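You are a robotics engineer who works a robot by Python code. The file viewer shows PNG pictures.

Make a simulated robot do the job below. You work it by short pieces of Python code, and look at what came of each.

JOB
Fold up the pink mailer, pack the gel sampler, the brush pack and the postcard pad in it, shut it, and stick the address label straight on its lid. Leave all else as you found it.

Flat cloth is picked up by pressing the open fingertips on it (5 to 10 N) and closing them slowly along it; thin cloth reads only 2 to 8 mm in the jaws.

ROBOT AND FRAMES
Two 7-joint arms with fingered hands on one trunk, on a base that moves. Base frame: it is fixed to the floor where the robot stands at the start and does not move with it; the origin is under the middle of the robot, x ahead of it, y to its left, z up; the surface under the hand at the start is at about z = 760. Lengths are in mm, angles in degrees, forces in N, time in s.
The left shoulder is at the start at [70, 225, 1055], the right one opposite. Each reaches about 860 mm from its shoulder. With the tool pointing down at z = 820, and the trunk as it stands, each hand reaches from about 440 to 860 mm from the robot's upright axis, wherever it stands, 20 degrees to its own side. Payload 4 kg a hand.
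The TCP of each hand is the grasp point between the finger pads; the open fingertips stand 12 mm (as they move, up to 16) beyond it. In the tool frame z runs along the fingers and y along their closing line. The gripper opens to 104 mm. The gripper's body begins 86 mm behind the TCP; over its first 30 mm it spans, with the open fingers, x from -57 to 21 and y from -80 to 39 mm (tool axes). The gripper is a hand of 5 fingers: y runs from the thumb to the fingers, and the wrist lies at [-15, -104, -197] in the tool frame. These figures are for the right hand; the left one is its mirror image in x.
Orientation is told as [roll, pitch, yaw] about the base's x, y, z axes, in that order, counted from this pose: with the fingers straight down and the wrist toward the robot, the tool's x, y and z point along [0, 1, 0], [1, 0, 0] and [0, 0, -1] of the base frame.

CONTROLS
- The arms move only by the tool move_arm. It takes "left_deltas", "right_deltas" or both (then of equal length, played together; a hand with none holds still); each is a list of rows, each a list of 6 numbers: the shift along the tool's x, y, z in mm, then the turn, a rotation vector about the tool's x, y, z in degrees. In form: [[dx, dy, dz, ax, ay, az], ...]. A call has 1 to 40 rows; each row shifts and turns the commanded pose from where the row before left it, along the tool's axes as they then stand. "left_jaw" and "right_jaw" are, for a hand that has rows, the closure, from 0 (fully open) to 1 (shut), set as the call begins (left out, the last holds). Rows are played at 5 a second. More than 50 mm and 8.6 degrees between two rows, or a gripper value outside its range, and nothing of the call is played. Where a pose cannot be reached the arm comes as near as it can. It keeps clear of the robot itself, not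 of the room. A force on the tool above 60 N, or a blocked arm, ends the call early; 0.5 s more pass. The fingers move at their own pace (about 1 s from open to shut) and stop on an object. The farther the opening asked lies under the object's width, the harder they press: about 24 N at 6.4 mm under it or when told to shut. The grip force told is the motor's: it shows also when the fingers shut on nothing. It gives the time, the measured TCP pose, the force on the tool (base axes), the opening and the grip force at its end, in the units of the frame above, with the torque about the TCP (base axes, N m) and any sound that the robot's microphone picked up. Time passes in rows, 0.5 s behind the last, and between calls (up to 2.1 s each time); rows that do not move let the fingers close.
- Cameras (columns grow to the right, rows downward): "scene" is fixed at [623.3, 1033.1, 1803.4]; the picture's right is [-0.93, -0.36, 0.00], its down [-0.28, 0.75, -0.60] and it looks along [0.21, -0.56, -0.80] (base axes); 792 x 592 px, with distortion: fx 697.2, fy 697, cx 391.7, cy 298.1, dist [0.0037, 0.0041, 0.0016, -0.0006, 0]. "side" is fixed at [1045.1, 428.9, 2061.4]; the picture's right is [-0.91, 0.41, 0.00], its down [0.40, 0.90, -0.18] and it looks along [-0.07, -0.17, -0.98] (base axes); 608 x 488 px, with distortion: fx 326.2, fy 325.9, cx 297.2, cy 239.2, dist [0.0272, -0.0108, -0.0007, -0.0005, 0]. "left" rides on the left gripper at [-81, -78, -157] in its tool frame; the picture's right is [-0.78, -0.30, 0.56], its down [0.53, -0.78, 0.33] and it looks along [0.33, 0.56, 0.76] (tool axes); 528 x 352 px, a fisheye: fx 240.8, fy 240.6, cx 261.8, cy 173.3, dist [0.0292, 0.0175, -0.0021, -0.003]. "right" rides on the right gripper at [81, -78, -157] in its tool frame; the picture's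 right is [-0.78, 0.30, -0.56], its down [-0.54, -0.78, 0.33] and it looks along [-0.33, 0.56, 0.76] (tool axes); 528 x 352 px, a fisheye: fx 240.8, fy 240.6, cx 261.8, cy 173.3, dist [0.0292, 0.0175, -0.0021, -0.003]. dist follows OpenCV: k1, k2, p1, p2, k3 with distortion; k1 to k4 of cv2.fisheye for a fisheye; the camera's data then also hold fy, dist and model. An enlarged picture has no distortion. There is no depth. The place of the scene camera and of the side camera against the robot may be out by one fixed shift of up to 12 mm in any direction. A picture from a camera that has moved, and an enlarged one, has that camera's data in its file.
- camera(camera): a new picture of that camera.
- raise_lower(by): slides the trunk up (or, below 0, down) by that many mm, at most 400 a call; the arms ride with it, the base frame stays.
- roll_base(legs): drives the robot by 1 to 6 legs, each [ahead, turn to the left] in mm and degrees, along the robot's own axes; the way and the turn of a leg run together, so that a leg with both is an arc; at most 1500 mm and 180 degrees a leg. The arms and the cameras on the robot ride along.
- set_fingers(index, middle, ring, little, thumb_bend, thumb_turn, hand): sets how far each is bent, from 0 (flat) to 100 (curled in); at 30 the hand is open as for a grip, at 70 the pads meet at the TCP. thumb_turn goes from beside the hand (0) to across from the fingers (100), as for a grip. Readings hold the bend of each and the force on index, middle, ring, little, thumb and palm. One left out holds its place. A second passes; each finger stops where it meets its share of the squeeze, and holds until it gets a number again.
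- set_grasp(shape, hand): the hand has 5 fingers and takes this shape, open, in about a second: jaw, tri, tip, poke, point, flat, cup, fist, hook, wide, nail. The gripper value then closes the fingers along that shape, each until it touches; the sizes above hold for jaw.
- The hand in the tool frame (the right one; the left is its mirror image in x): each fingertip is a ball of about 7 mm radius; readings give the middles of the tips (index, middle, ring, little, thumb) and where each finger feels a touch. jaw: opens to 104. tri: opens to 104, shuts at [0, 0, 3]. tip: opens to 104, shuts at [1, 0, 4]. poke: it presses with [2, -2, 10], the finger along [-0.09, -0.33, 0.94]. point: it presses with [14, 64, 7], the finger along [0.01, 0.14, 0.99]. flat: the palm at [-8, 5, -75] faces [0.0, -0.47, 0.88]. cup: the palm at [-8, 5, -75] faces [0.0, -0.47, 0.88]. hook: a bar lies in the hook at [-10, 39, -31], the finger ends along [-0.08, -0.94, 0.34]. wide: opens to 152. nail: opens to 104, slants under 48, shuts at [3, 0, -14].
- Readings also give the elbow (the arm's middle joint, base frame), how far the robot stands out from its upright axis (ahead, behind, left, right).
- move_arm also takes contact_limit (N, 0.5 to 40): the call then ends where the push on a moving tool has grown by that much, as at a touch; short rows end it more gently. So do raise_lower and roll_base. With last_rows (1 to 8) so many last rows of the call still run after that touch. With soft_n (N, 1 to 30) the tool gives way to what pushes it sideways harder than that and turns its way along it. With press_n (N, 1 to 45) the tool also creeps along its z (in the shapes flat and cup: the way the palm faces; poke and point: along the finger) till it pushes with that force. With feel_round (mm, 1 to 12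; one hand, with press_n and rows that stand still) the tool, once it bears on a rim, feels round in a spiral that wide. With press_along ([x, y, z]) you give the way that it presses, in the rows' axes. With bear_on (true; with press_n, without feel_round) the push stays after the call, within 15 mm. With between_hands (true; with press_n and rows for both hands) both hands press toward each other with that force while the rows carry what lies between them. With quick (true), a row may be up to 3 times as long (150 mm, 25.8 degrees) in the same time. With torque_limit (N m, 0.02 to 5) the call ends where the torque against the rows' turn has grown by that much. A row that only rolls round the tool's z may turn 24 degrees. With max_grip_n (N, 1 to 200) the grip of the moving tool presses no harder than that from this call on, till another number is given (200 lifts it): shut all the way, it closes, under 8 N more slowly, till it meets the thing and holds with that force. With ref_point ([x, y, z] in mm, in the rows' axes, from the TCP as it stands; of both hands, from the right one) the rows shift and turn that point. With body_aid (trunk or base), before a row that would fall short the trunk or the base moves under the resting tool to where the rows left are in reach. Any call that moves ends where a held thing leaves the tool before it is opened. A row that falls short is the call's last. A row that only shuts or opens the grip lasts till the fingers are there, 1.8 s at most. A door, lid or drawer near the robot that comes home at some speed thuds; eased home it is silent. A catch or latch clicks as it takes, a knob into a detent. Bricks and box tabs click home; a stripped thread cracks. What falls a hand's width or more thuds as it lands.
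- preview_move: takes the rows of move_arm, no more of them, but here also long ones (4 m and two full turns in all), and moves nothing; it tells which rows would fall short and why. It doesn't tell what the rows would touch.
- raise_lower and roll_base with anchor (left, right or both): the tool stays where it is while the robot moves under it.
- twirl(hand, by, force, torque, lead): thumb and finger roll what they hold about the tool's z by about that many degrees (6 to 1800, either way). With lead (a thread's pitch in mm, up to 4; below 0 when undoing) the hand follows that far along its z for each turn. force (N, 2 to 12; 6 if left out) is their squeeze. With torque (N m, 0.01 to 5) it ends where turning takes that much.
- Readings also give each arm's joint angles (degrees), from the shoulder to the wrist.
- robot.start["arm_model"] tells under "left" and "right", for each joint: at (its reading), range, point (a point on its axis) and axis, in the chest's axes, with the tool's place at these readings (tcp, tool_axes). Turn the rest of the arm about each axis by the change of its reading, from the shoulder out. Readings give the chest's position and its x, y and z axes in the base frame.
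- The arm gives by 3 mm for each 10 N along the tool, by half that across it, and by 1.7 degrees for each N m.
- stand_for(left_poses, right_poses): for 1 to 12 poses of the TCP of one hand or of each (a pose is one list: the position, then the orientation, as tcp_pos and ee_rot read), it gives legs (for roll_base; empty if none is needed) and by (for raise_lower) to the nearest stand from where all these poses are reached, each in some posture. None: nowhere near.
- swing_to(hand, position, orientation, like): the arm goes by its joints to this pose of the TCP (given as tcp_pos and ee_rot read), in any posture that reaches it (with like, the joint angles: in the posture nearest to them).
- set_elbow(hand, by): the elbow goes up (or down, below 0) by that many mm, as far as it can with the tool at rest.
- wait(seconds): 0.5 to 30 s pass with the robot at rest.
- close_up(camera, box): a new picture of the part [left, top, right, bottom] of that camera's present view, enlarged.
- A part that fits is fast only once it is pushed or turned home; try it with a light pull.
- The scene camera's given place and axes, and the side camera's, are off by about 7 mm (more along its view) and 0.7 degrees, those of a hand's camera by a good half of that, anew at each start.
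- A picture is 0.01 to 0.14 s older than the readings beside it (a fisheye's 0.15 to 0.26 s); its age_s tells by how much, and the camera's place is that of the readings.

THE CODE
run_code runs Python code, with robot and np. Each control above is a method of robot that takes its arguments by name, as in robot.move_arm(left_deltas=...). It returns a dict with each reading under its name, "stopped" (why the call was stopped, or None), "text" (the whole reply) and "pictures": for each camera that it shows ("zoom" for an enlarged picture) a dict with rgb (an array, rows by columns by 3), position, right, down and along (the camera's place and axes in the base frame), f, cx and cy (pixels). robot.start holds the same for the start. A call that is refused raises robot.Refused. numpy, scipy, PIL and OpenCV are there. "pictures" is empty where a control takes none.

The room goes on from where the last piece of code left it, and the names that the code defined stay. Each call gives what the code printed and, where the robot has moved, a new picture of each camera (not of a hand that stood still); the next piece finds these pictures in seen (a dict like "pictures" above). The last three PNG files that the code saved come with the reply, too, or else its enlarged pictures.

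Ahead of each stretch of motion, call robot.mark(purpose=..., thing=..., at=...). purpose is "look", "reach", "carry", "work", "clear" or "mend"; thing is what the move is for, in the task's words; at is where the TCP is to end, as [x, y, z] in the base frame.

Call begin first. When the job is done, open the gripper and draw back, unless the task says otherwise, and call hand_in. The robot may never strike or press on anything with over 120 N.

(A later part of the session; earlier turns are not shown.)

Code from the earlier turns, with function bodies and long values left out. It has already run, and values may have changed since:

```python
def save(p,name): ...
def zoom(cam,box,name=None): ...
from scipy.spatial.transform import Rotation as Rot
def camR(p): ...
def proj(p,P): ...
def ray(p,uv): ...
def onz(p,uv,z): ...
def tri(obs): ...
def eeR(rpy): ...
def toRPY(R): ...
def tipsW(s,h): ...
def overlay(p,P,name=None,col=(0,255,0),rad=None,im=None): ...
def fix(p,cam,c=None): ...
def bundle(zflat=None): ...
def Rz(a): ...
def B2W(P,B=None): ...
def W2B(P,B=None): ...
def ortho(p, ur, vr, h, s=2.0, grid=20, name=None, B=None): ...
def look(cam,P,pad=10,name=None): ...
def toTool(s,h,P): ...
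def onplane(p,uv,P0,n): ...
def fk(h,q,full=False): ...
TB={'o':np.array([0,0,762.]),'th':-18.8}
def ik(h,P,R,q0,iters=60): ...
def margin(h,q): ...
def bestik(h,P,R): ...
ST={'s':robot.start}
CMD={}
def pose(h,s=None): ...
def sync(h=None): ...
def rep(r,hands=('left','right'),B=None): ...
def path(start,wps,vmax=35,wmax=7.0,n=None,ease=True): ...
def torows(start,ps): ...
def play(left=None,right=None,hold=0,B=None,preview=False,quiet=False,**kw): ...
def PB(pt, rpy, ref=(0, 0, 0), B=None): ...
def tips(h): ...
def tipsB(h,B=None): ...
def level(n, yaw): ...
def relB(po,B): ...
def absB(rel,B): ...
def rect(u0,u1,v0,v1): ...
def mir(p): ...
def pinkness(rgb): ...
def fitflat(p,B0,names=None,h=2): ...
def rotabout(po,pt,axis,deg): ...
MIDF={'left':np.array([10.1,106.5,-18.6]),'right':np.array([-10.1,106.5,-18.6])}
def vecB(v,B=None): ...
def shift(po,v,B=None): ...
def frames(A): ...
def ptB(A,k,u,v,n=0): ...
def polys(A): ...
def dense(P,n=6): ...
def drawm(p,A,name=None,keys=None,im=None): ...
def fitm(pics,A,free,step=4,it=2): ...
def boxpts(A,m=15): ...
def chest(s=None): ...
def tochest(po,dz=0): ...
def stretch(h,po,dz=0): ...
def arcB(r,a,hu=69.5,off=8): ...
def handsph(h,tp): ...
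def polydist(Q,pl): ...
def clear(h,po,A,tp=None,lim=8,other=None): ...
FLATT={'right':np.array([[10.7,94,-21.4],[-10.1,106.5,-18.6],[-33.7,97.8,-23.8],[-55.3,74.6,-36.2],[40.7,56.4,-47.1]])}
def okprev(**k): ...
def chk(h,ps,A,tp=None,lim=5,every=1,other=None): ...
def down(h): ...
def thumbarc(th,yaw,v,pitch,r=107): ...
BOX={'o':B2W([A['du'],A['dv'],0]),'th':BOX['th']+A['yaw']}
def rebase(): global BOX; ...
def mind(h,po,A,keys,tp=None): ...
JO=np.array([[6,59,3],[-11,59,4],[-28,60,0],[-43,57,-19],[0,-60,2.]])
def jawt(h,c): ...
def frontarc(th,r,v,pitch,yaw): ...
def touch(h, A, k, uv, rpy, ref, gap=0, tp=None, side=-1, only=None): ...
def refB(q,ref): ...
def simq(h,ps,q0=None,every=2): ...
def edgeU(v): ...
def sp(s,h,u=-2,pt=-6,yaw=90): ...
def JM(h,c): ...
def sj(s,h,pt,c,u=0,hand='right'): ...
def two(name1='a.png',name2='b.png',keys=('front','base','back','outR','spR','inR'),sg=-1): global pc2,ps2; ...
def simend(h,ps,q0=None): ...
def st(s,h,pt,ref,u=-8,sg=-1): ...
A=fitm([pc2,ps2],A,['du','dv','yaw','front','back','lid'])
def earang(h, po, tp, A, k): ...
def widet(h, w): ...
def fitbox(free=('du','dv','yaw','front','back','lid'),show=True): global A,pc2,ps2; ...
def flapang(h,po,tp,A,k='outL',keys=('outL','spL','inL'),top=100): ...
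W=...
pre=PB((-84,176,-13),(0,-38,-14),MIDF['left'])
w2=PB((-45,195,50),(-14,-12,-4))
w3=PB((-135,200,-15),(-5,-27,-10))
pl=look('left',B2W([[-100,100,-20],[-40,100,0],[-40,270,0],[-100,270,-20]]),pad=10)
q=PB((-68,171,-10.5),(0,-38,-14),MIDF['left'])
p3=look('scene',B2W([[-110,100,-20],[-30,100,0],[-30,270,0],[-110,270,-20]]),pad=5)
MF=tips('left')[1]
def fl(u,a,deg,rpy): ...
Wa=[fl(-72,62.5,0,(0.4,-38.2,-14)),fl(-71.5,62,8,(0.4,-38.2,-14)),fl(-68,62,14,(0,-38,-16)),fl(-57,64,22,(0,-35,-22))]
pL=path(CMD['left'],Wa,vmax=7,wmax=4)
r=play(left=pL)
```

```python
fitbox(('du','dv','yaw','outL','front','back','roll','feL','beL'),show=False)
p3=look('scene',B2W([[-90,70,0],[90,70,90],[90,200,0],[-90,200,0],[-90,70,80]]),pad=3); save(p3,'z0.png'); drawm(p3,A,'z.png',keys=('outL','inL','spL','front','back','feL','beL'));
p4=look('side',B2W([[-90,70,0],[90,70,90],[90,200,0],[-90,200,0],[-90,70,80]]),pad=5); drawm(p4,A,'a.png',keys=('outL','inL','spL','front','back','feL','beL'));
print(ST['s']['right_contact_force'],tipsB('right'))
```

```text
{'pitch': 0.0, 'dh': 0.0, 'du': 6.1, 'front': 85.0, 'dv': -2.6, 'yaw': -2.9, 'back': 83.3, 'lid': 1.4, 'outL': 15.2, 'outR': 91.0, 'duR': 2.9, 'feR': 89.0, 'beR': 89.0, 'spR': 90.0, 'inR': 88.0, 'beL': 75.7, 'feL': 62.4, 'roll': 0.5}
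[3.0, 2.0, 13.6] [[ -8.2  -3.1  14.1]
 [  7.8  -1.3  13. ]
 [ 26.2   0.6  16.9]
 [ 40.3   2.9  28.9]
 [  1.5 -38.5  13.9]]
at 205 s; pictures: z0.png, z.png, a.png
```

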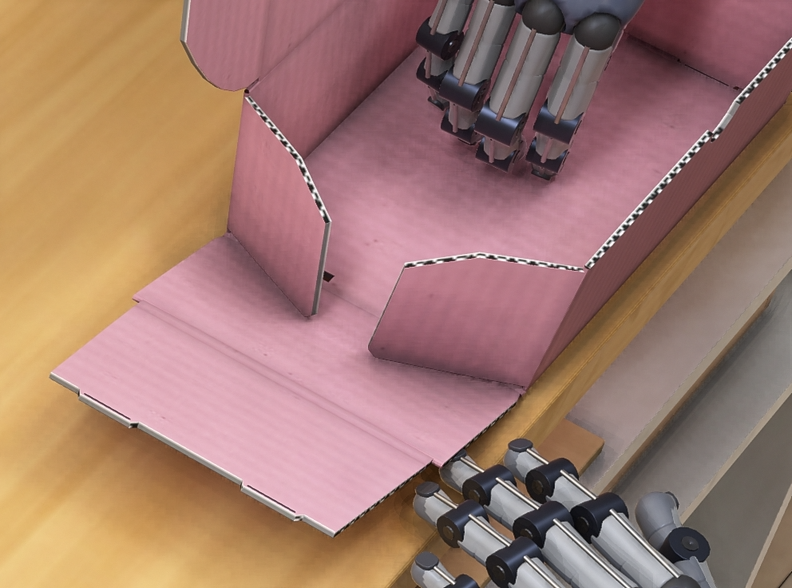

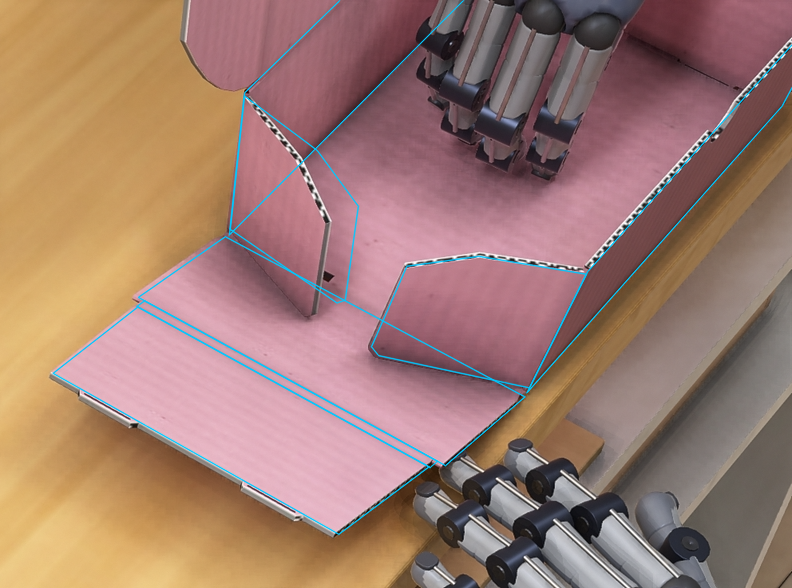

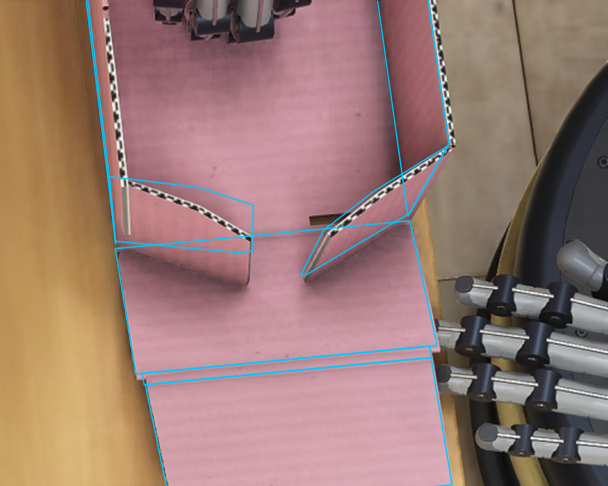

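```python
A.update(beL=60,feL=61); fitbox(('du','dv','yaw','outL','roll'),show=False); rebase()
print(tipsB('left'),tipsB('right'))
m0=tipsB('left')[1]; MF=tips('left')[1]; FT=FLATT['left']
c0=refB(CMD['left'],MF); print(c0,toRPY(Rz(-BOX['th'])@CMD['left'][1]))
Wb=[PB(c0+(0,0,-1),(0,-25,-40),MF),PB(c0+(1,2,-2),(0,-21,-60),MF),PB((c0[0]+8,200,11),(0,-21,-68),MF),PB((-25,212,11),(0,-21,-78),MF)]
B0=dict(A,roll=0)
for q in Wb:
    f=flapang('left',q,FT,B0,top=40); B=dict(B0)
    if f: B['outL']=f[0]+1
    print(f,round(stretch('left',q)),clear('left',q,B,FT,lim=6,other=(pose('right'),None)))
pL=path(CMD['left'],Wb,vmax=14,wmax=6); print(len(pL),simend('left',pL)); play(left=pL,preview=True);
```

```text
{'pitch': 0.0, 'dh': 0.0, 'du': 6.1, 'front': 85.0, 'dv': -2.6, 'yaw': -2.9, 'back': 83.3, 'lid': 1.4, 'outL': 15.2, 'outR': 91.0, 'duR': 2.9, 'feR': 89.0, 'beR': 89.0, 'spR': 90.0, 'inR': 88.0, 'beL': 60.0, 'feL': 61.0, 'roll': 0.5}
BOX TB [619.7  42.    0. ] 0.18
[[ -87.6  155.    12. ]
 [ -70.7  173.4   10.2]
 [ -72.8  197.    12. ]
 [ -89.1  225.9   11.1]
 [-140.7  142.6    8.6]] [[-14.3  -1.3  14.1]
 [  1.6   1.3  13. ]
 [ 19.9   4.2  16.9]
 [ 33.9   7.2  28.9]
 [ -2.8 -36.1  13.9]]
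[-71.6 172.8  14. ] [  0.  -35.  -19.1]
(np.float64(22.0), 'middleT', 'outL', [-71.0, 173.0, -7.0]) 466 {'middleT/outL': 1, 'middleM/outL': 4}
(np.float64(22.0), 'ringM', 'inL', [-66.0, 215.0, -9.0]) 505 {'middleM/outL': 2, 'ringM/inL': 2, 'middleT/outL': 3, 'ringP/inL': 3, 'middleM/spL': 5}
(np.float64(21.0), 'ringP', 'inL', [-62.0, 256.0, -11.0]) 543 {'ringP/inL': 5, 'ringM/inL': 5}
(np.float64(19.0), 'middleP', 'inL', [-35.0, 256.0, -9.0]) 601 {'middleP/inL': 3, 'middleM/inL': 3, 'ringP/inL': 4, 'ringM/inL': 4, 'indexT/table': 5, 'indexP/inL': 6, 'indexM/inL': 6}
16 (True, 36, [25, 43, -42, 48, -56, 70, 65])
16 rows: every row is in reach
left fingertips at the last pose, as now bent (base frame): [[622.0, 61.0, 775.0], [644.0, 48.0, 771.0], [666.0, 55.0, 775.0], [691.0, 76.0, 780.0], [598.0, 109.0, 782.0]]
at 205 s; pictures: scene, side, 511_zoom.png, 513_zoom.png
```

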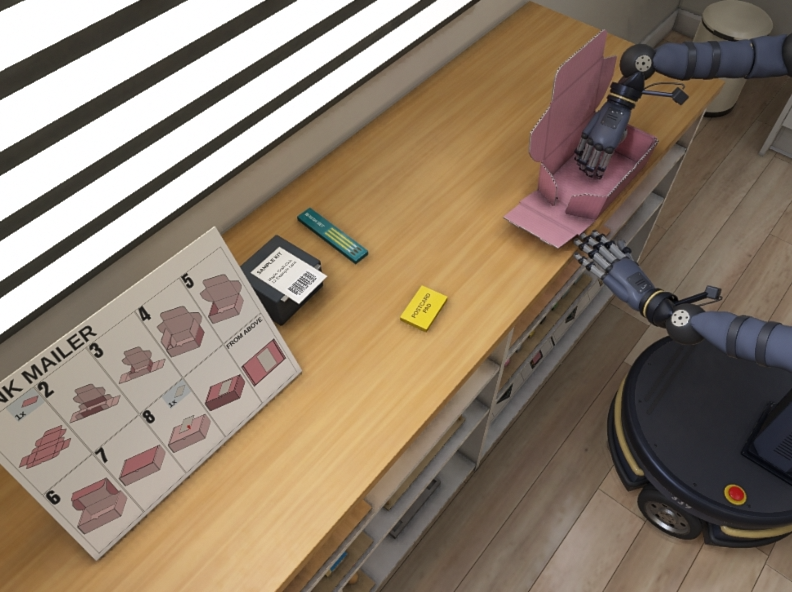

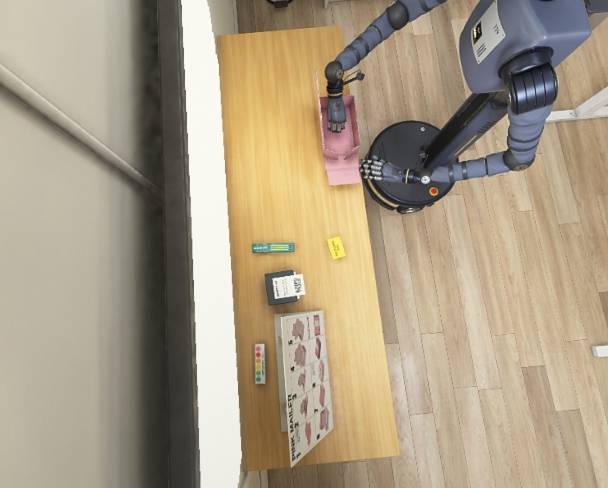

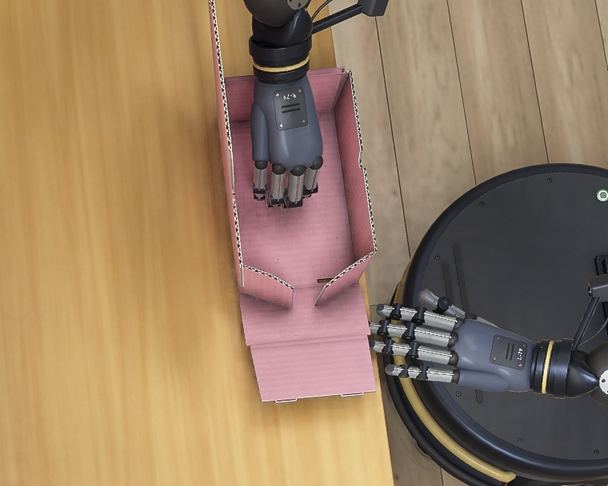

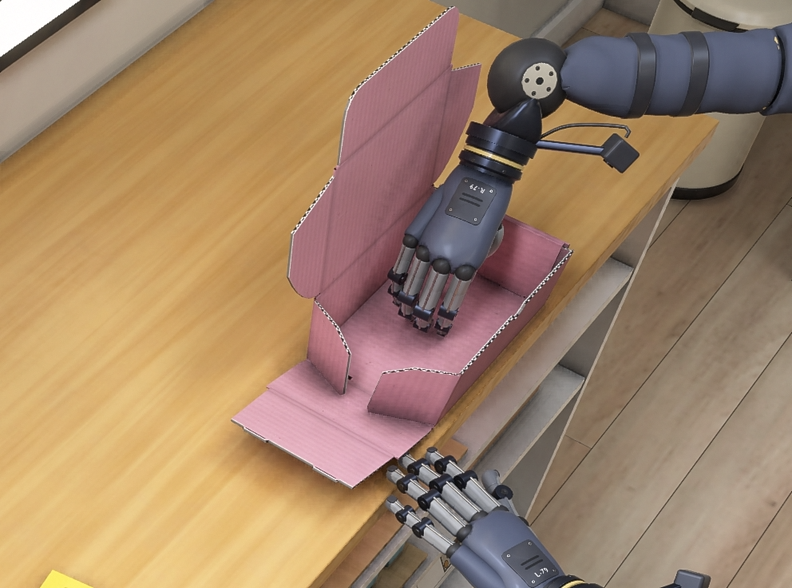

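```python
Wb=[PB(c0+(0,0,-1),(0,-30,-38),MF),PB(c0+(1,3,-3),(0,-27,-56),MF),PB((c0[0]+6,198,10.5),(0,-26,-60),MF),PB((-48,218,10.5),(0,-25,-64),MF),PB((-32,226,10.5),(0,-24,-68),MF)]
for q in Wb:
    f=flapang('left',q,FT,B0,top=40); B=dict(B0)
    if f: B['outL']=f[0]+1
    print(f,round(stretch('left',q)),clear('left',q,B,FT,lim=5,other=(pose('right'),None)))
# right hand: open jaw, thumb on the floor, fingers beyond the ear tips
THo=np.array([0,-60,2.])
for pt in (-9,-11):
  hook=PB((-17,36,10),(0,pt,90),THo); print(np.round(W2B(hook[0]+JO@hook[1].T),1).tolist(),round(stretch('right',hook)))
  print(clear('right',hook,dict(B0,outL=13),JO,lim=10,other=(Wb[-1],FT)))
print({k:np.round(ptB(B0,k,s*x,174),1).tolist() for k,s in(('feL',-1),('beL',1)) for x in (123,)},{k:np.round(ptB(B0,k,s*76,174),1).tolist() for k,s in(('feL',-1),('beL',1))})
```

```text
(np.float64(22.0), 'middleT', 'outL', [-71.0, 173.0, -7.0]) 482 {'middleT/outL': 1}
(np.float64(20.0), 'middleT', 'outL', [-71.0, 175.0, -8.0]) 517 {'middleT/outL': 2, 'middleM/outL': 3, 'ringM/inL': 4}
(np.float64(17.0), 'ringM', 'inL', [-67.0, 246.0, -8.0]) 536 {'ringP/inL': 3, 'ringM/inL': 3, 'middleM/inL': 5}
(np.float64(17.0), 'middleP', 'inL', [-68.0, 259.0, -8.0]) 562 {'middleP/inL': 3, 'middleM/inL': 3, 'indexT/table': 4}
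(np.float64(17.0), 'middleP', 'inL', [-50.0, 268.0, -10.0]) 583 {'indexT/table': 4, 'middleP/inL': 5, 'middleM/inL': 5}
[[-23.0, 153.7, 27.6], [-6.0, 153.8, 26.6], [11.0, 154.2, 30.7], [26.0, 148.3, 49.0], [-17.0, 36.0, 10.0]] 576
{'indexM/feL': -9, 'indexP/feL': -7, 'littleM/beL': -6, 'thumbT/base': 0, 'ringM/beL': 0, 'littleT/beL': 1, 'thumbT/table': 2}
[[-23.0, 153.0, 31.7], [-6.0, 153.2, 30.7], [11.0, 153.4, 34.9], [26.0, 146.8, 52.9], [-17.0, 36.0, 10.0]] 575
{'indexM/feL': -10, 'littleM/beL': -8, 'indexP/feL': -4, 'thumbT/base': 0, 'ringM/beL': 0, 'littleT/beL': 0, 'thumbT/table': 2}
{'feL': [-17.5, 140.8, 59.7], 'beL': [20.2, 141.8, 60.6]} {'feL': [-13.4, 140.8, 12.9], 'beL': [14.8, 141.8, 13.9]}
at 205 s; pictures: none, as the robot has not moved
```

```python
pL=path(CMD['left'],Wb,vmax=16,wmax=6); print(len(pL)); okprev(left=pL)
robot.mark(purpose='work',thing='pink mailer: get under the left side flap',at=Wb[-1][0].tolist())
r=play(left=pL); print(tipsB('left'),r.get('left_touch')); print(r['right_contact_force'],tipsB('right'))
fitbox(('du','dv','yaw','outL','roll','front','back'))
```

```text
14
t 208.1 stopped: None
  left tcpB [-73.8 300.8 -45.8] rpyB [  0.1 -24.2 -69.1] F_B [-1.2 -4.5  0.7] w 0.0 g 0.0 ff [0.1, 8.2, 5.9, 0.0, 0.0, 0.1]
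   err left [ 1.5 -3.   1. ] 1.1
   >> left joints allow a turn about the tool's z of: [230.0, -240.0]
[[ -56.9  223.1   15.3]
 [ -34.2  219.7   20.1]
 [ -14.7  239.6   11.8]
 [  -3.   270.1   17.4]
 [-100.5  255.7   20. ]] [None, [9.9, 93.4, -30.4], [31.0, 78.8, -43.6], None, None]
[3.4, 0.8, 14.8] [[-15.8   1.1  11.9]
 [  1.7   0.2  11.8]
 [ 20.    2.9  15.7]
 [ 34.    5.8  27.7]
 [ -5.  -36.1  12.9]]
{'pitch': 0.0, 'dh': 0.0, 'du': -0.2, 'front': 85.2, 'dv': 2.2, 'yaw': -6.2, 'back': 83.5, 'lid': 1.4, 'outL': 11.9, 'outR': 91.0, 'duR': 2.9, 'feR': 89.0, 'beR': 89.0, 'spR': 90.0, 'inR': 88.0, 'beL': 60.0, 'feL': 61.0, 'roll': -0.5}
at 208 s; pictures: scene, left, side, a.png, b.png
```

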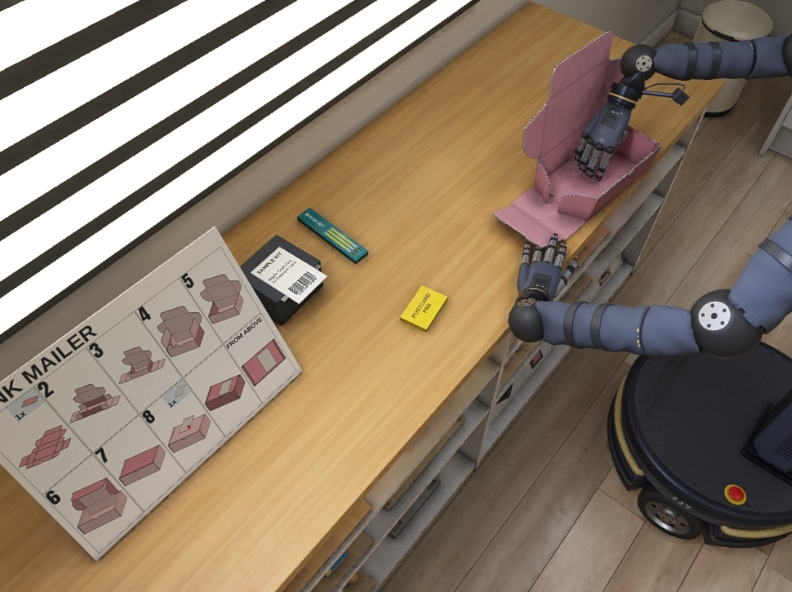

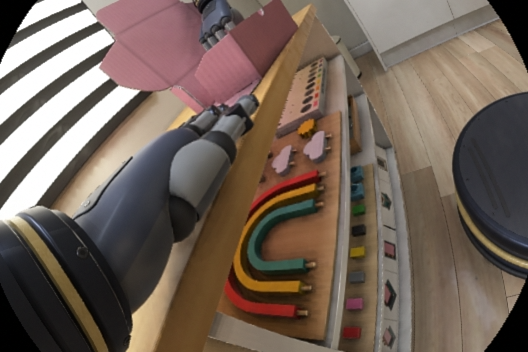

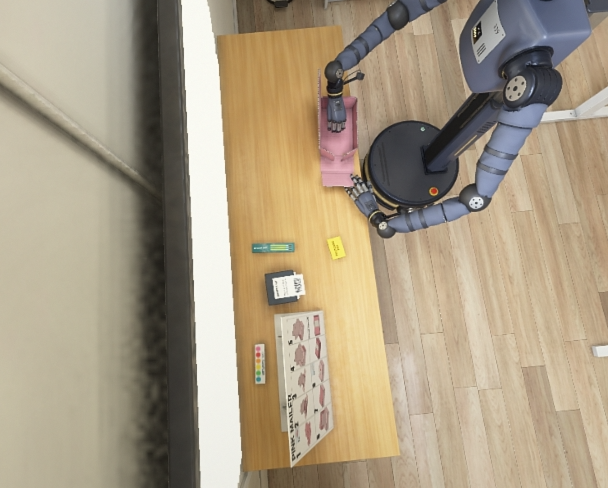

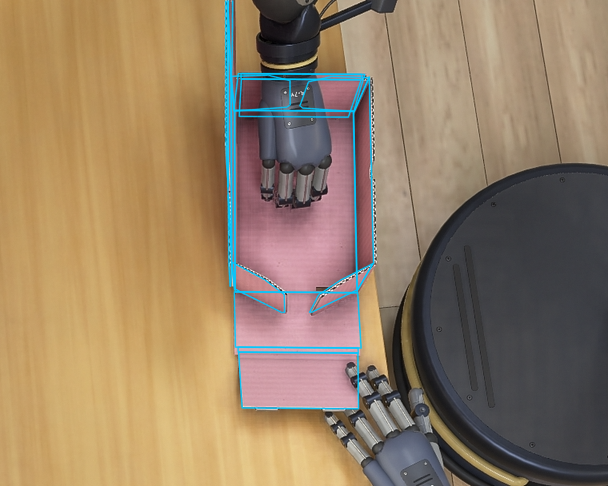

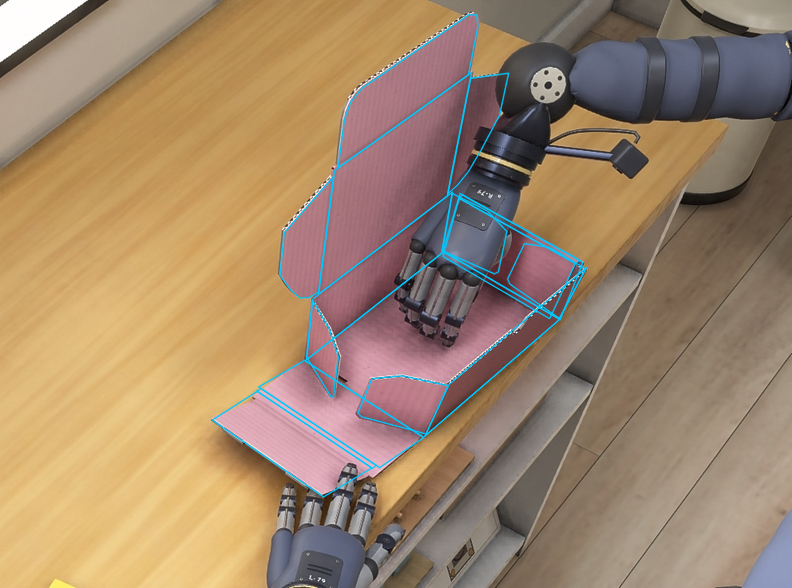

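```python
A['roll']=0; rebase(); print(tipsB('left'))
p3=look('scene',B2W([[-110,100,0],[80,100,60],[80,300,0],[-110,300,0]]),pad=3); save(p3,'z0.png')
p4=look('side',B2W([[-110,150,0],[60,150,40],[60,320,0],[-110,320,0]]),pad=5,name='a.png')
pl=look('left',B2W([[-90,150,0],[40,150,40],[40,280,50],[-90,280,0]]),pad=10,name='l.png')
```

```text
BOX TB [619.5  44.2   0. ] -5.99
[[ -80.1  213.5   15.3]
 [ -57.2  212.6   20.1]
 [ -39.9  234.4   11.8]
 [ -31.5  266.    17.4]
 [-126.9  241.2   20. ]]
at 208 s; pictures: z0.png, a.png, l.png
```

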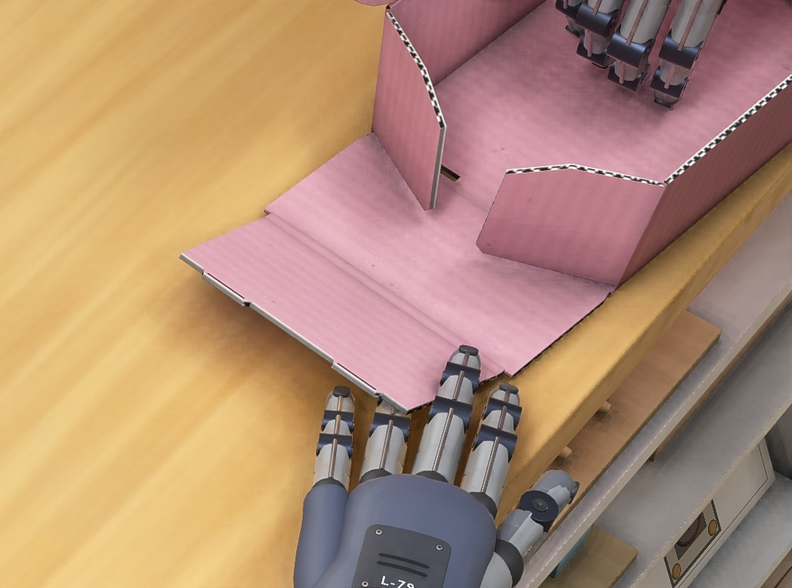

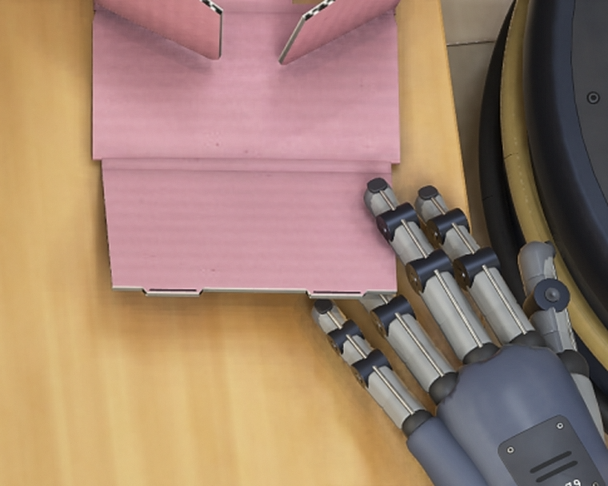

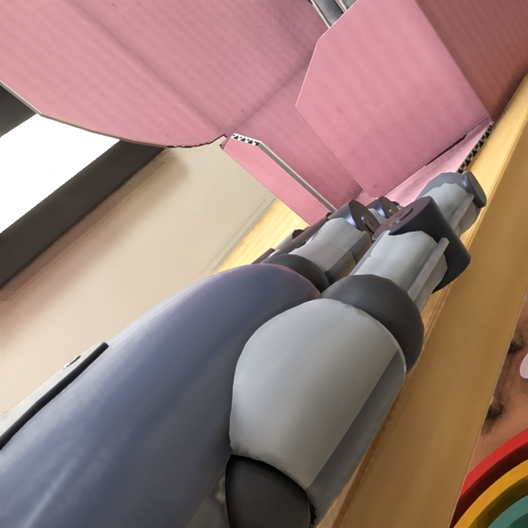

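```python
A.update(outL=6,spL=6,inL=6); fitbox(('du','dv','yaw','outL','spL+inL'),show=False); rebase()
sync('right')
h1=PB((-6,-12,60),(0,0,92)); h2=PB((-12,30,98),(0,0,90)); h3=PB((-17,98,90),(0,0,90))
pR=path(CMD['right'],[h1,h2,h3],vmax=26)
chk('right',pR,A,tp=JO,lim=8,other=(pose('left'),None)); okprev(right=pR)
h4=PB((-17,97,36),(0,0,90)); h5=PB((-17,75,26),(0,0,90)); h6=PB((-17,39,17),(0,0,90))
for q,e in((h4,60),(h5,75),(h6,110)): print(clear('right',q,dict(A,feL=e,beL=e),JO,lim=6,other=(pose('left'),None)))
robot.mark(purpose='reach',thing='pink mailer: left ears, to hold them in',at=h4[0].tolist())
r=play(right=pR,right_jaw=0.0); print(tipsB('right'),r['left_finger forces'],r['left_contact_force'])
fitbox(('du','dv','yaw','outL','spL+inL','roll','dh'))
```

```text
{'pitch': 0.0, 'dh': 0.0, 'du': 0.0, 'front': 85.2, 'dv': 0.8, 'yaw': 0.0, 'back': 83.5, 'lid': 1.4, 'outL': 4.9, 'outR': 91.0, 'duR': 2.9, 'feR': 89.0, 'beR': 89.0, 'spR': 90.0, 'inR': 88.0, 'beL': 60.0, 'feL': 61.0, 'roll': 0.0, 'spL': 6.7, 'inL': 6.7}
BOX TB [619.6  45.    0. ] -5.99
{'indexM/feL': -3, 'indexP/feL': 2, 'littleM/beL': 2, 'ringM/beL': 6, 'littleT/beL': 6}
{'indexP/feL': -9, 'indexM/feL': -9, 'littleM/beL': -9, 'ringM/beL': -4, 'middleM/feL': 0, 'middleT/feL': 0, 'ringP/beL': 0}
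{'littleM/beL': -9, 'indexM/feL': -8, 'littleT/beL': -5, 'indexP/feL': -4, 'indexT/feL': -3, 'ringP/beL': -2, 'ringM/beL': -2}
t 210.7 stopped: None
  right tcpB [-18.5  96.6  77.7] rpyB [ 0.5  1.  90.5] F_B [-0.4 -0.2  0. ] w 99.0 g 0.1 ff [0.1, 0.0, 0.1, 0.0, 0.1, 0.1]
   err right [ -1.5  -1.4 -12.3] 1.2
   >> right joints allow a turn about the tool's z of: [70.0, -40.0]
[[-24.3 155.6  73. ]
 [ -7.8 155.7  72.8]
 [  9.5 157.   76.9]
 [ 23.8 154.1  95.1]
 [-18.8  36.4  77.4]] [0.1, 15.6, 11.9, 0.0, 0.0, 0.1] [1.8, -0.3, 6.4]
{'pitch': 0.0, 'dh': 18.4, 'du': -30.8, 'front': 85.2, 'dv': 9.6, 'yaw': -7.2, 'back': 83.5, 'lid': 1.4, 'outL': 1.4, 'outR': 91.0, 'duR': 2.9, 'feR': 89.0, 'beR': 89.0, 'spR': 90.0, 'inR': 88.0, 'beL': 60.0, 'feL': 61.0, 'roll': 7.9, 'spL': 0.1, 'inL': 0.1}
at 211 s; pictures: scene, right, side, a.png, b.png
```

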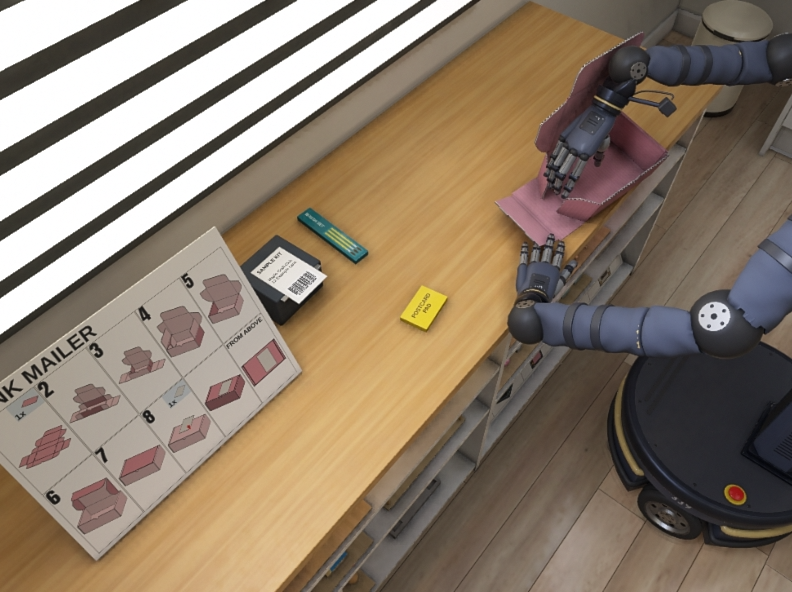

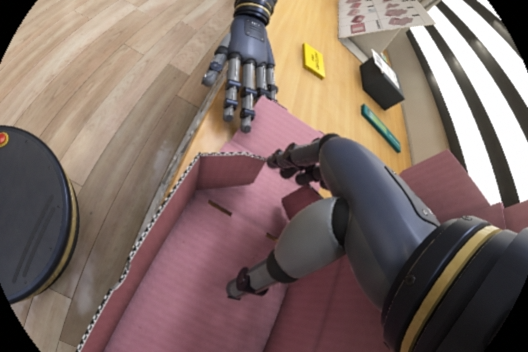

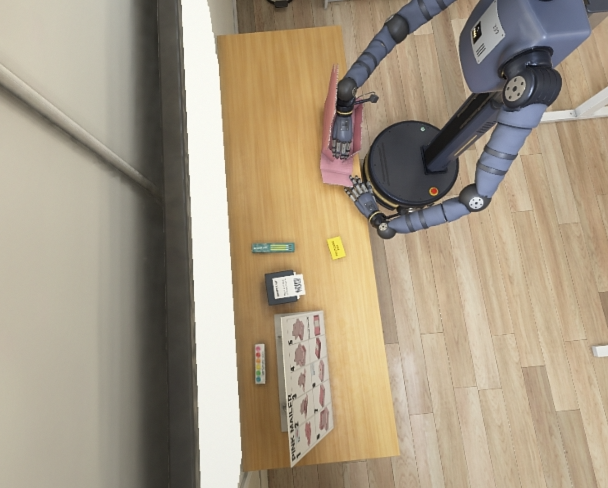

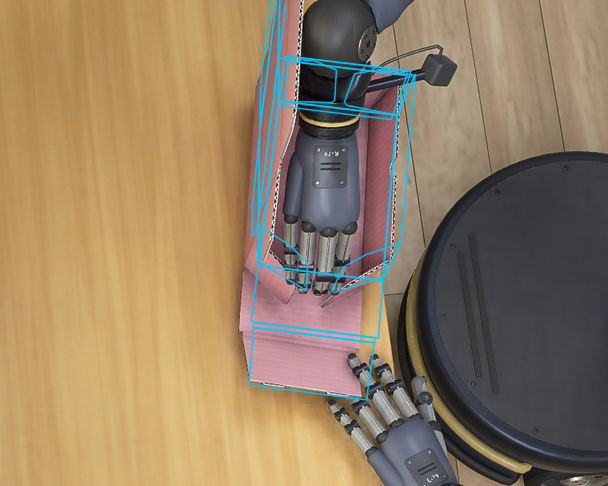

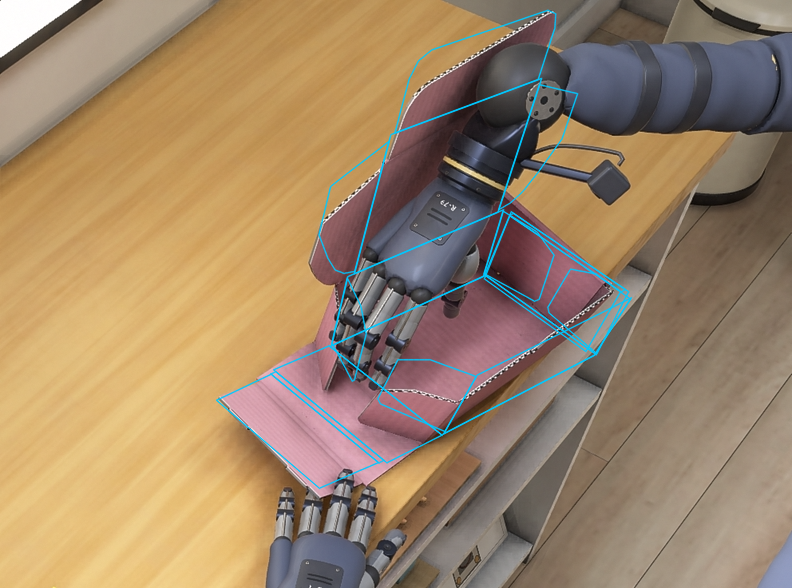

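```python
sync('right')
A.update(du=0,dv=0,yaw=-3,dh=12,pitch=10,roll=0,outL=3,spL=7,inL=7)
ps2=look('side',B2W([[-130,290,0],[120,290,70],[120,-190,0],[-130,-190,0]]),pad=15)
pc2=look('scene',B2W([[-130,280,0],[120,170,250],[120,-170,280],[-130,-190,0],[120,280,0]]),pad=5)
A=fitm([pc2,ps2],A,['du','dv','yaw','pitch','roll','dh','outL','spL+inL'],it=3)
drawm(ps2,A,'a.png'); drawm(pc2,A,'b.png')
print(ST['s']['left_touch'],tipsB('left'),ST['s']['left_bend'],ST['s']['left_fingertips'])
print({k:np.round(v,1).tolist() for k,v in polys(A).items() if k in('base','outL','inL')})
print(clear('right',pose('right'),A,lim=20))
pr=fix(robot.camera(camera='right')['pictures']['right'],'right'); drawm(pr,A,'r.png');
```

```text
{'pitch': 10.7, 'dh': 14.5, 'du': -8.4, 'front': 85.2, 'dv': 3.8, 'yaw': -4.0, 'back': 83.5, 'lid': 1.4, 'outL': 5.3, 'outR': 91.0, 'duR': 2.9, 'feR': 89.0, 'beR': 89.0, 'spR': 90.0, 'inR': 88.0, 'beL': 60.0, 'feL': 61.0, 'roll': -0.2, 'spL': 8.8, 'inL': 8.8}
[None, [12.3, 91.5, -30.2], [29.9, 100.1, -29.4], None, None] [[ -77.6  216.7   18.4]
 [ -52.8  216.8   20.2]
 [ -37.8  236.9   16.9]
 [ -30.7  269.6   20.6]
 [-124.9  243.6   22.7]] [0.0, 0.0, 1.0, 0.0, 32.0, 0.0] [[-11.9, 96.7, -23.5], [10.0, 108.0, -20.3], [32.7, 97.0, -21.9], [54.4, 75.5, -36.1], [-40.9, 56.7, -46.7]]
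{'base': [[-83.9, -103.2, 3.1], [51.4, -112.6, 28.8], [67.1, 110.8, 27.9], [-68.1, 120.2, 2.2]], 'outL': [[-68.6, 120.3, 2.1], [68.1, 110.7, 28.0], [72.0, 183.9, 34.4], [-64.7, 193.4, 8.4]], 'inL': [[-60.6, 199.4, 10.7], [68.7, 190.4, 35.3], [65.7, 256.3, 61.7], [-58.2, 264.9, 38.2]]}
{'wrist/tuck': -8, 'indexT/feL': 2, 'wrist/lid': 3, 'ringT/beL': 4, 'indexM/feL': 8, 'ringM/beL': 8, 'palm/lid': 9}
at 211 s; pictures: a.png, b.png, r.png
```

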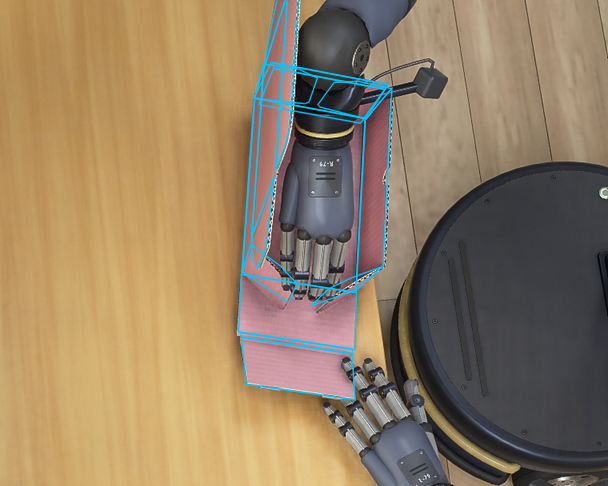

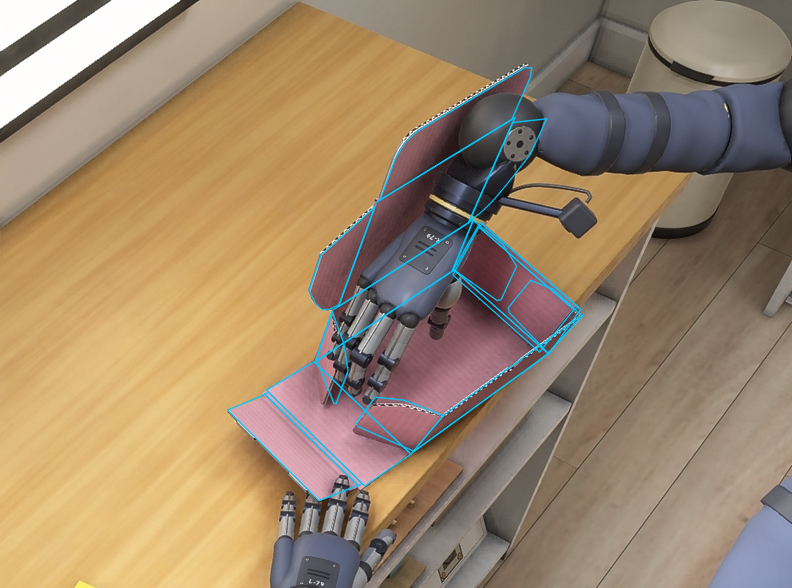

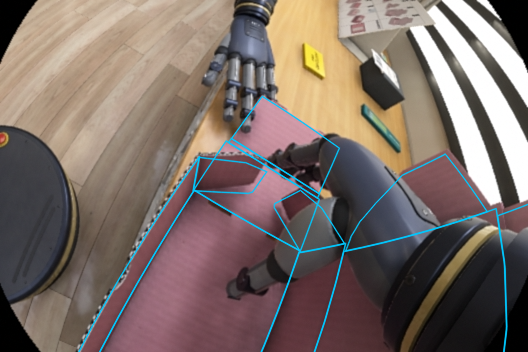

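```python
sync('left'); P0,R0=CMD['left']
cp=P0+R0@np.array([21,96,-30.]); ax=vecB((0,1,0))
q=rotabout(CMD['left'],cp,ax,14); q=shift(q,(0,0,2))
print(np.round(W2B(q[0]+tips('left')@q[1].T),1).tolist(), clear('left',q,None,lim=10))
robot.mark(purpose='mend',thing='pink mailer: set it level again',at=q[0].tolist())
pL=path(CMD['left'],[q],n=6); okprev(left=pL)
r=play(left=pL); print(r.get('left_touch'),tipsB('left'))
A.update(pitch=4,dh=5)
ps2=look('side',B2W([[-130,290,0],[120,290,70],[120,-190,0],[-130,-190,0]]),pad=15)
pc2=look('scene',B2W([[-130,280,0],[120,170,250],[120,-170,280],[-130,-190,0],[120,280,0]]),pad=5)
A=fitm([pc2,ps2],A,['du','dv','yaw','pitch','roll','dh','outL','spL+inL'],it=3)
drawm(ps2,A,'a.png'); drawm(pc2,A,'b.png');
```

```text
[[-78.1, 216.7, 27.2], [-53.6, 216.8, 22.9], [-39.9, 236.9, 16.1], [-32.1, 269.6, 18.0], [-123.0, 243.6, 42.8]] {'ringT/table': 9}
t 212.4 stopped: None
  left tcpB [-118.7  289.5  -27.5] rpyB [-13.1 -17.7 -56.8] F_B [0.5 0.4 5. ] w 0.0 g 0.1 ff [0.0, 17.7, 14.0, 0.1, 0.1, 0.0]
   err left [ 0.1 -1.2 -0.7] 89.2
   >> left joints allow a turn about the tool's z of: [360.0, -50.0]
[None, [14.3, 91.3, -31.4], [28.0, 88.9, -41.2], None, None] [[-187.4  281.    45. ]
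 [-183.3  260.    54.1]
 [-163.   246.9   56.9]
 [-129.4  243.7   60.5]
 [-166.   328.9   29.8]]
{'pitch': 5.9, 'dh': 10.9, 'du': -14.3, 'front': 85.2, 'dv': 5.2, 'yaw': -5.6, 'back': 83.5, 'lid': 1.4, 'outL': 3.8, 'outR': 91.0, 'duR': 2.9, 'feR': 89.0, 'beR': 89.0, 'spR': 90.0, 'inR': 88.0, 'beL': 60.0, 'feL': 61.0, 'roll': -0.2, 'spL': 13.2, 'inL': 13.2}
at 212 s; pictures: scene, left, side, a.png, b.png
```

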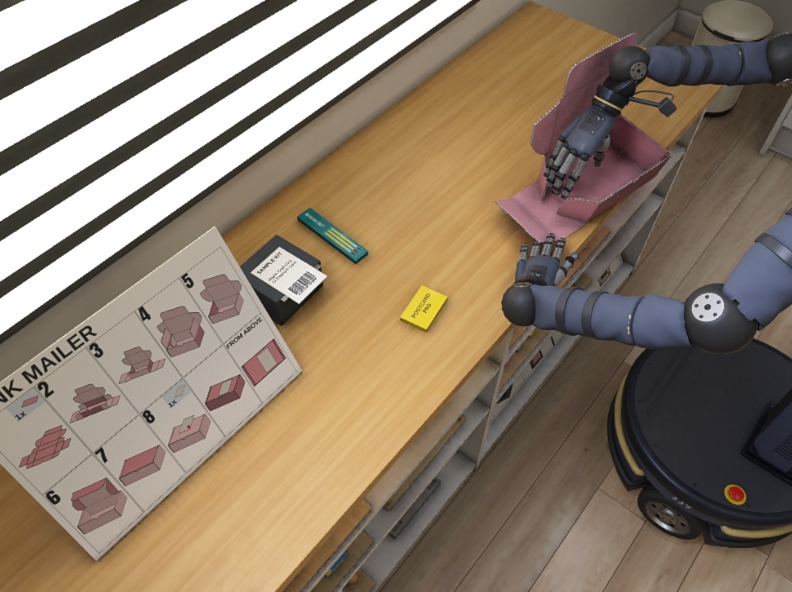

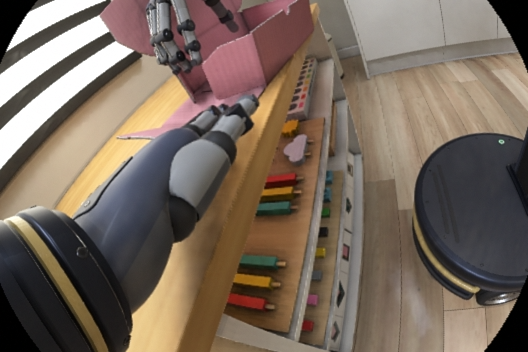

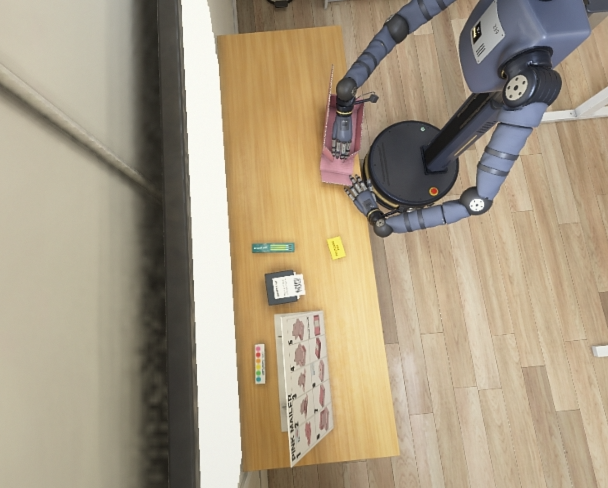

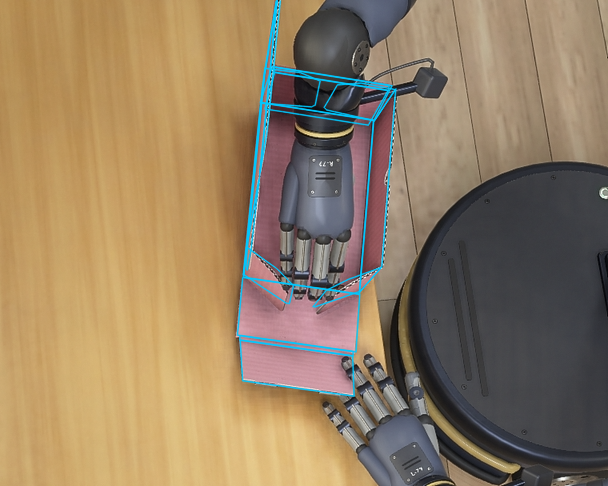

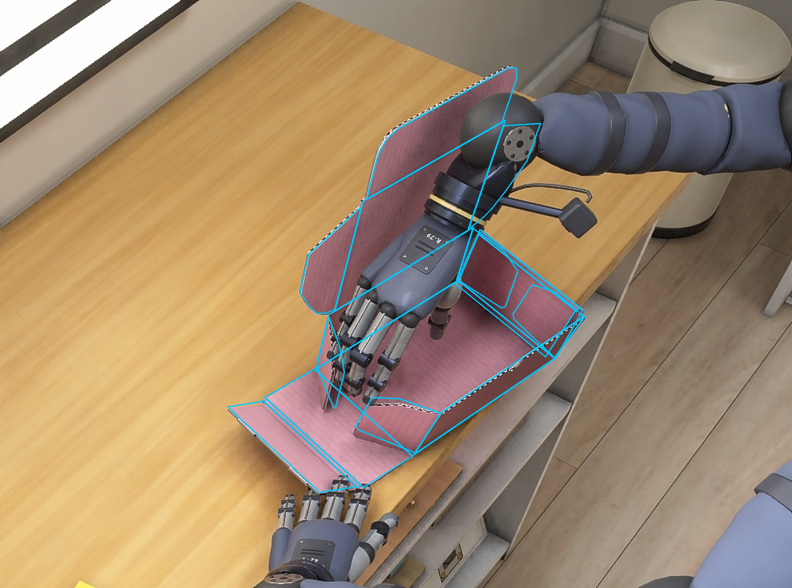

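```python
R0=np.array([[0,1,0],[1,0,0],[0,0,-1.]])
import types
used=set()
def names(co):
    s=set(co.co_names)
    for c in co.co_consts:
        if isinstance(c,types.CodeType): s|=names(c)
    return s
for k,v in list(globals().items()):
    if isinstance(v,types.FunctionType) and v.__globals__ is globals(): used|=names(v.__code__)
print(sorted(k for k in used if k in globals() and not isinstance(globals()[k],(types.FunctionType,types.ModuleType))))
print(np.degrees(Rot.from_matrix(pose('left')[1].T@CMD['left'][1]).magnitude()),np.degrees(Rot.from_matrix(pose('right')[1].T@CMD['right'][1]).magnitude()))
rebase(); print(tipsB('left'),tipsB('right'),W2B(pose('right')[0]),toRPY(Rz(-BOX['th'])@pose('right')[1]))
print({k:np.round(ptB(A,k,s*x,174),1).tolist() for k,s in(('feL',-1),('beL',1)) for x in (123,)},{k:np.round(ptB(A,k,s*76,174),1).tolist() for k,s in(('feL',-1),('beL',1))})
print(np.round(polys(A)['base'],1), W2B(B2W(polys(A)['base']),TB))
pr=look('right',B2W([[-80,90,0],[80,90,0],[80,200,80],[-80,200,80],[-80,90,90]]),pad=5); drawm(pr,A,'r.png',keys=('feL','beL','outL','inL','front'));
```

```text
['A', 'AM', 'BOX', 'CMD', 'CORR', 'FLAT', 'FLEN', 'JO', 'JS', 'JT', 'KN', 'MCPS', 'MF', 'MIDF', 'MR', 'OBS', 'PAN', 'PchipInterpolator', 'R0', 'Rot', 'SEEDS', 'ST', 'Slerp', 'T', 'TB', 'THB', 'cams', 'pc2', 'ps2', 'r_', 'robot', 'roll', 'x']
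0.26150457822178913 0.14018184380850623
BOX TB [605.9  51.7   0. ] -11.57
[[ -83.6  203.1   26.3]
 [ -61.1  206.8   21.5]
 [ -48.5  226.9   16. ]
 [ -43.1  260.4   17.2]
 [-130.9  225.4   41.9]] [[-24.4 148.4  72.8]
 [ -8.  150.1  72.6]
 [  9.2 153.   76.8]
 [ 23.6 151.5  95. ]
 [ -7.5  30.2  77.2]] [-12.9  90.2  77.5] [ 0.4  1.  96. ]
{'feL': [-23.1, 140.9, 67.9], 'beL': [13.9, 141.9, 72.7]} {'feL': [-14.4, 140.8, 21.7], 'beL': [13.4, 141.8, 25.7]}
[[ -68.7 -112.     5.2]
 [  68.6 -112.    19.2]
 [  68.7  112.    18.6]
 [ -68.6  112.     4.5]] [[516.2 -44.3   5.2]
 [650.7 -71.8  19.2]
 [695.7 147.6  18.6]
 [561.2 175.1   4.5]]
at 212 s; pictures: r.png
```

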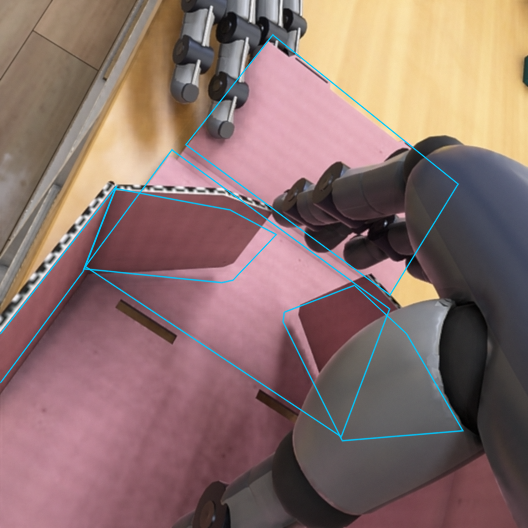

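```python
A['dh']=8.5
for nm,px,h in [('fe top',(272,208),65),('fe bot',(236,263),16),('be top',(372,274),69),('be bot',(300,312),21),('corner',(110,184),72),('fe hinge',(86,270),2)]:
    print(nm,np.round(W2B(onz(pr,px,760+h)),1))
for e in (45,50,55,60): print(e,np.round(ptB(dict(A,feL=e),'feL',-123,174),1),np.round(ptB(dict(A,beL=e),'beL',124,174),1))
```

```text
fe top [[-28.6 152.   65. ]]
fe bot [[-15.  152.7  16. ]]
be top [[ 22.9 156.4  69. ]]
be bot [[ 23.4 150.2  21. ]]
corner [[-83.5 110.2  72. ]]
fe hinge [[-67.5 111.9   2. ]]
45 [-33.7 155.3  63.5] [ 24.2 155.3  71.1]
50 [-30.  151.1  64.2] [ 20.4 151.1  71.2]
55 [-26.6 146.7  64.9] [ 16.9 146.7  71.2]
60 [-23.7 141.9  65.4] [ 13.9 141.9  71.3]
at 212 s; pictures: none, as the robot has not moved
```

```python
TR=tips('right'); print(TR)
IX=TR[0]
HW=[PB((-19,177,70),(0,0,76),IX),PB((-19,177,33),(0,0,74),IX),PB((-31,161,32),(0,0,74),IX),PB((-30,135,29),(0,0,86),IX),PB((-25,98,25),(0,0,90),IX)]
for q in HW:
    print(np.round(W2B(q[0]+TR@q[1].T)).tolist())
    f=earang('right',q,TR,A,'feL'); b=earang('right',q,TR,A,'beL'); B=dict(A,feL=max(48,f[0]+1 if f else 0),beL=max(48,b[0]+1 if b else 0))
    print('   ',f,b,clear('right',q,B,TR,lim=6,other=(pose('left'),None)))
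pR=path(CMD['right'],HW,vmax=13,wmax=5); print(len(pR)); okprev(right=pR)
```

```text
[[  5.3  59.1   3.7]
 [-11.2  59.1   3.8]
 [-28.5  60.2  -0.5]
 [-42.6  56.8 -18.8]
 [  0.8 -60.2   1.4]]
[[-19.0, 177.0, 70.0], [-3.0, 173.0, 70.0], [14.0, 170.0, 74.0], [27.0, 163.0, 92.0], [-43.0, 60.0, 72.0]]
    None None {}
[[-19.0, 177.0, 33.0], [-3.0, 172.0, 33.0], [14.0, 169.0, 37.0], [26.0, 162.0, 55.0], [-48.0, 61.0, 35.0]]
    (np.float64(136.0), 'thumbM', [-129.0, 157.0, 3.0]) (np.float64(54.0), 'littleM', [132.0, 171.0, -8.0]) {'thumbM/feL': -9, 'thenar/feL': -2, 'littleM/beL': 1, 'thumbT/feL': 5, 'littleP/beL': 5}
[[-31.0, 161.0, 32.0], [-15.0, 156.0, 32.0], [2.0, 153.0, 36.0], [14.0, 146.0, 54.0], [-60.0, 45.0, 34.0]]
    (np.float64(57.0), 'indexP', [-135.0, 168.0, -8.0]) (np.float64(73.0), 'littleM', [131.0, 171.0, -8.0]) {'indexP/feL': 1, 'indexM/feL': 1, 'littleM/beL': 1, 'littleP/beL': 4, 'middleM/feL': 5, 'middleT/feL': 5}
[[-30.0, 135.0, 29.0], [-14.0, 134.0, 29.0], [4.0, 134.0, 33.0], [18.0, 129.0, 51.0], [-34.0, 16.0, 31.0]]
    (np.float64(90.0), 'indexP', [-140.0, 157.0, -9.0]) (np.float64(93.0), 'littleP', [139.0, 160.0, -8.0]) {'indexP/feL': 1, 'littleP/beL': 1, 'littleM/beL': 1, 'indexM/feL': 2}
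[[-25.0, 98.0, 25.0], [-8.0, 98.0, 25.0], [9.0, 99.0, 29.0], [23.0, 96.0, 47.0], [-21.0, -21.0, 27.0]]
    (np.float64(128.0), 'indexP', [-126.0, 166.0, -11.0]) (np.float64(133.0), 'littleP', [135.0, 160.0, -10.0]) {'littleP/beL': 1, 'littleM/beL': 1, 'indexP/feL': 2, 'indexM/feL': 2}
16
at 212 s; pictures: scene, side
```

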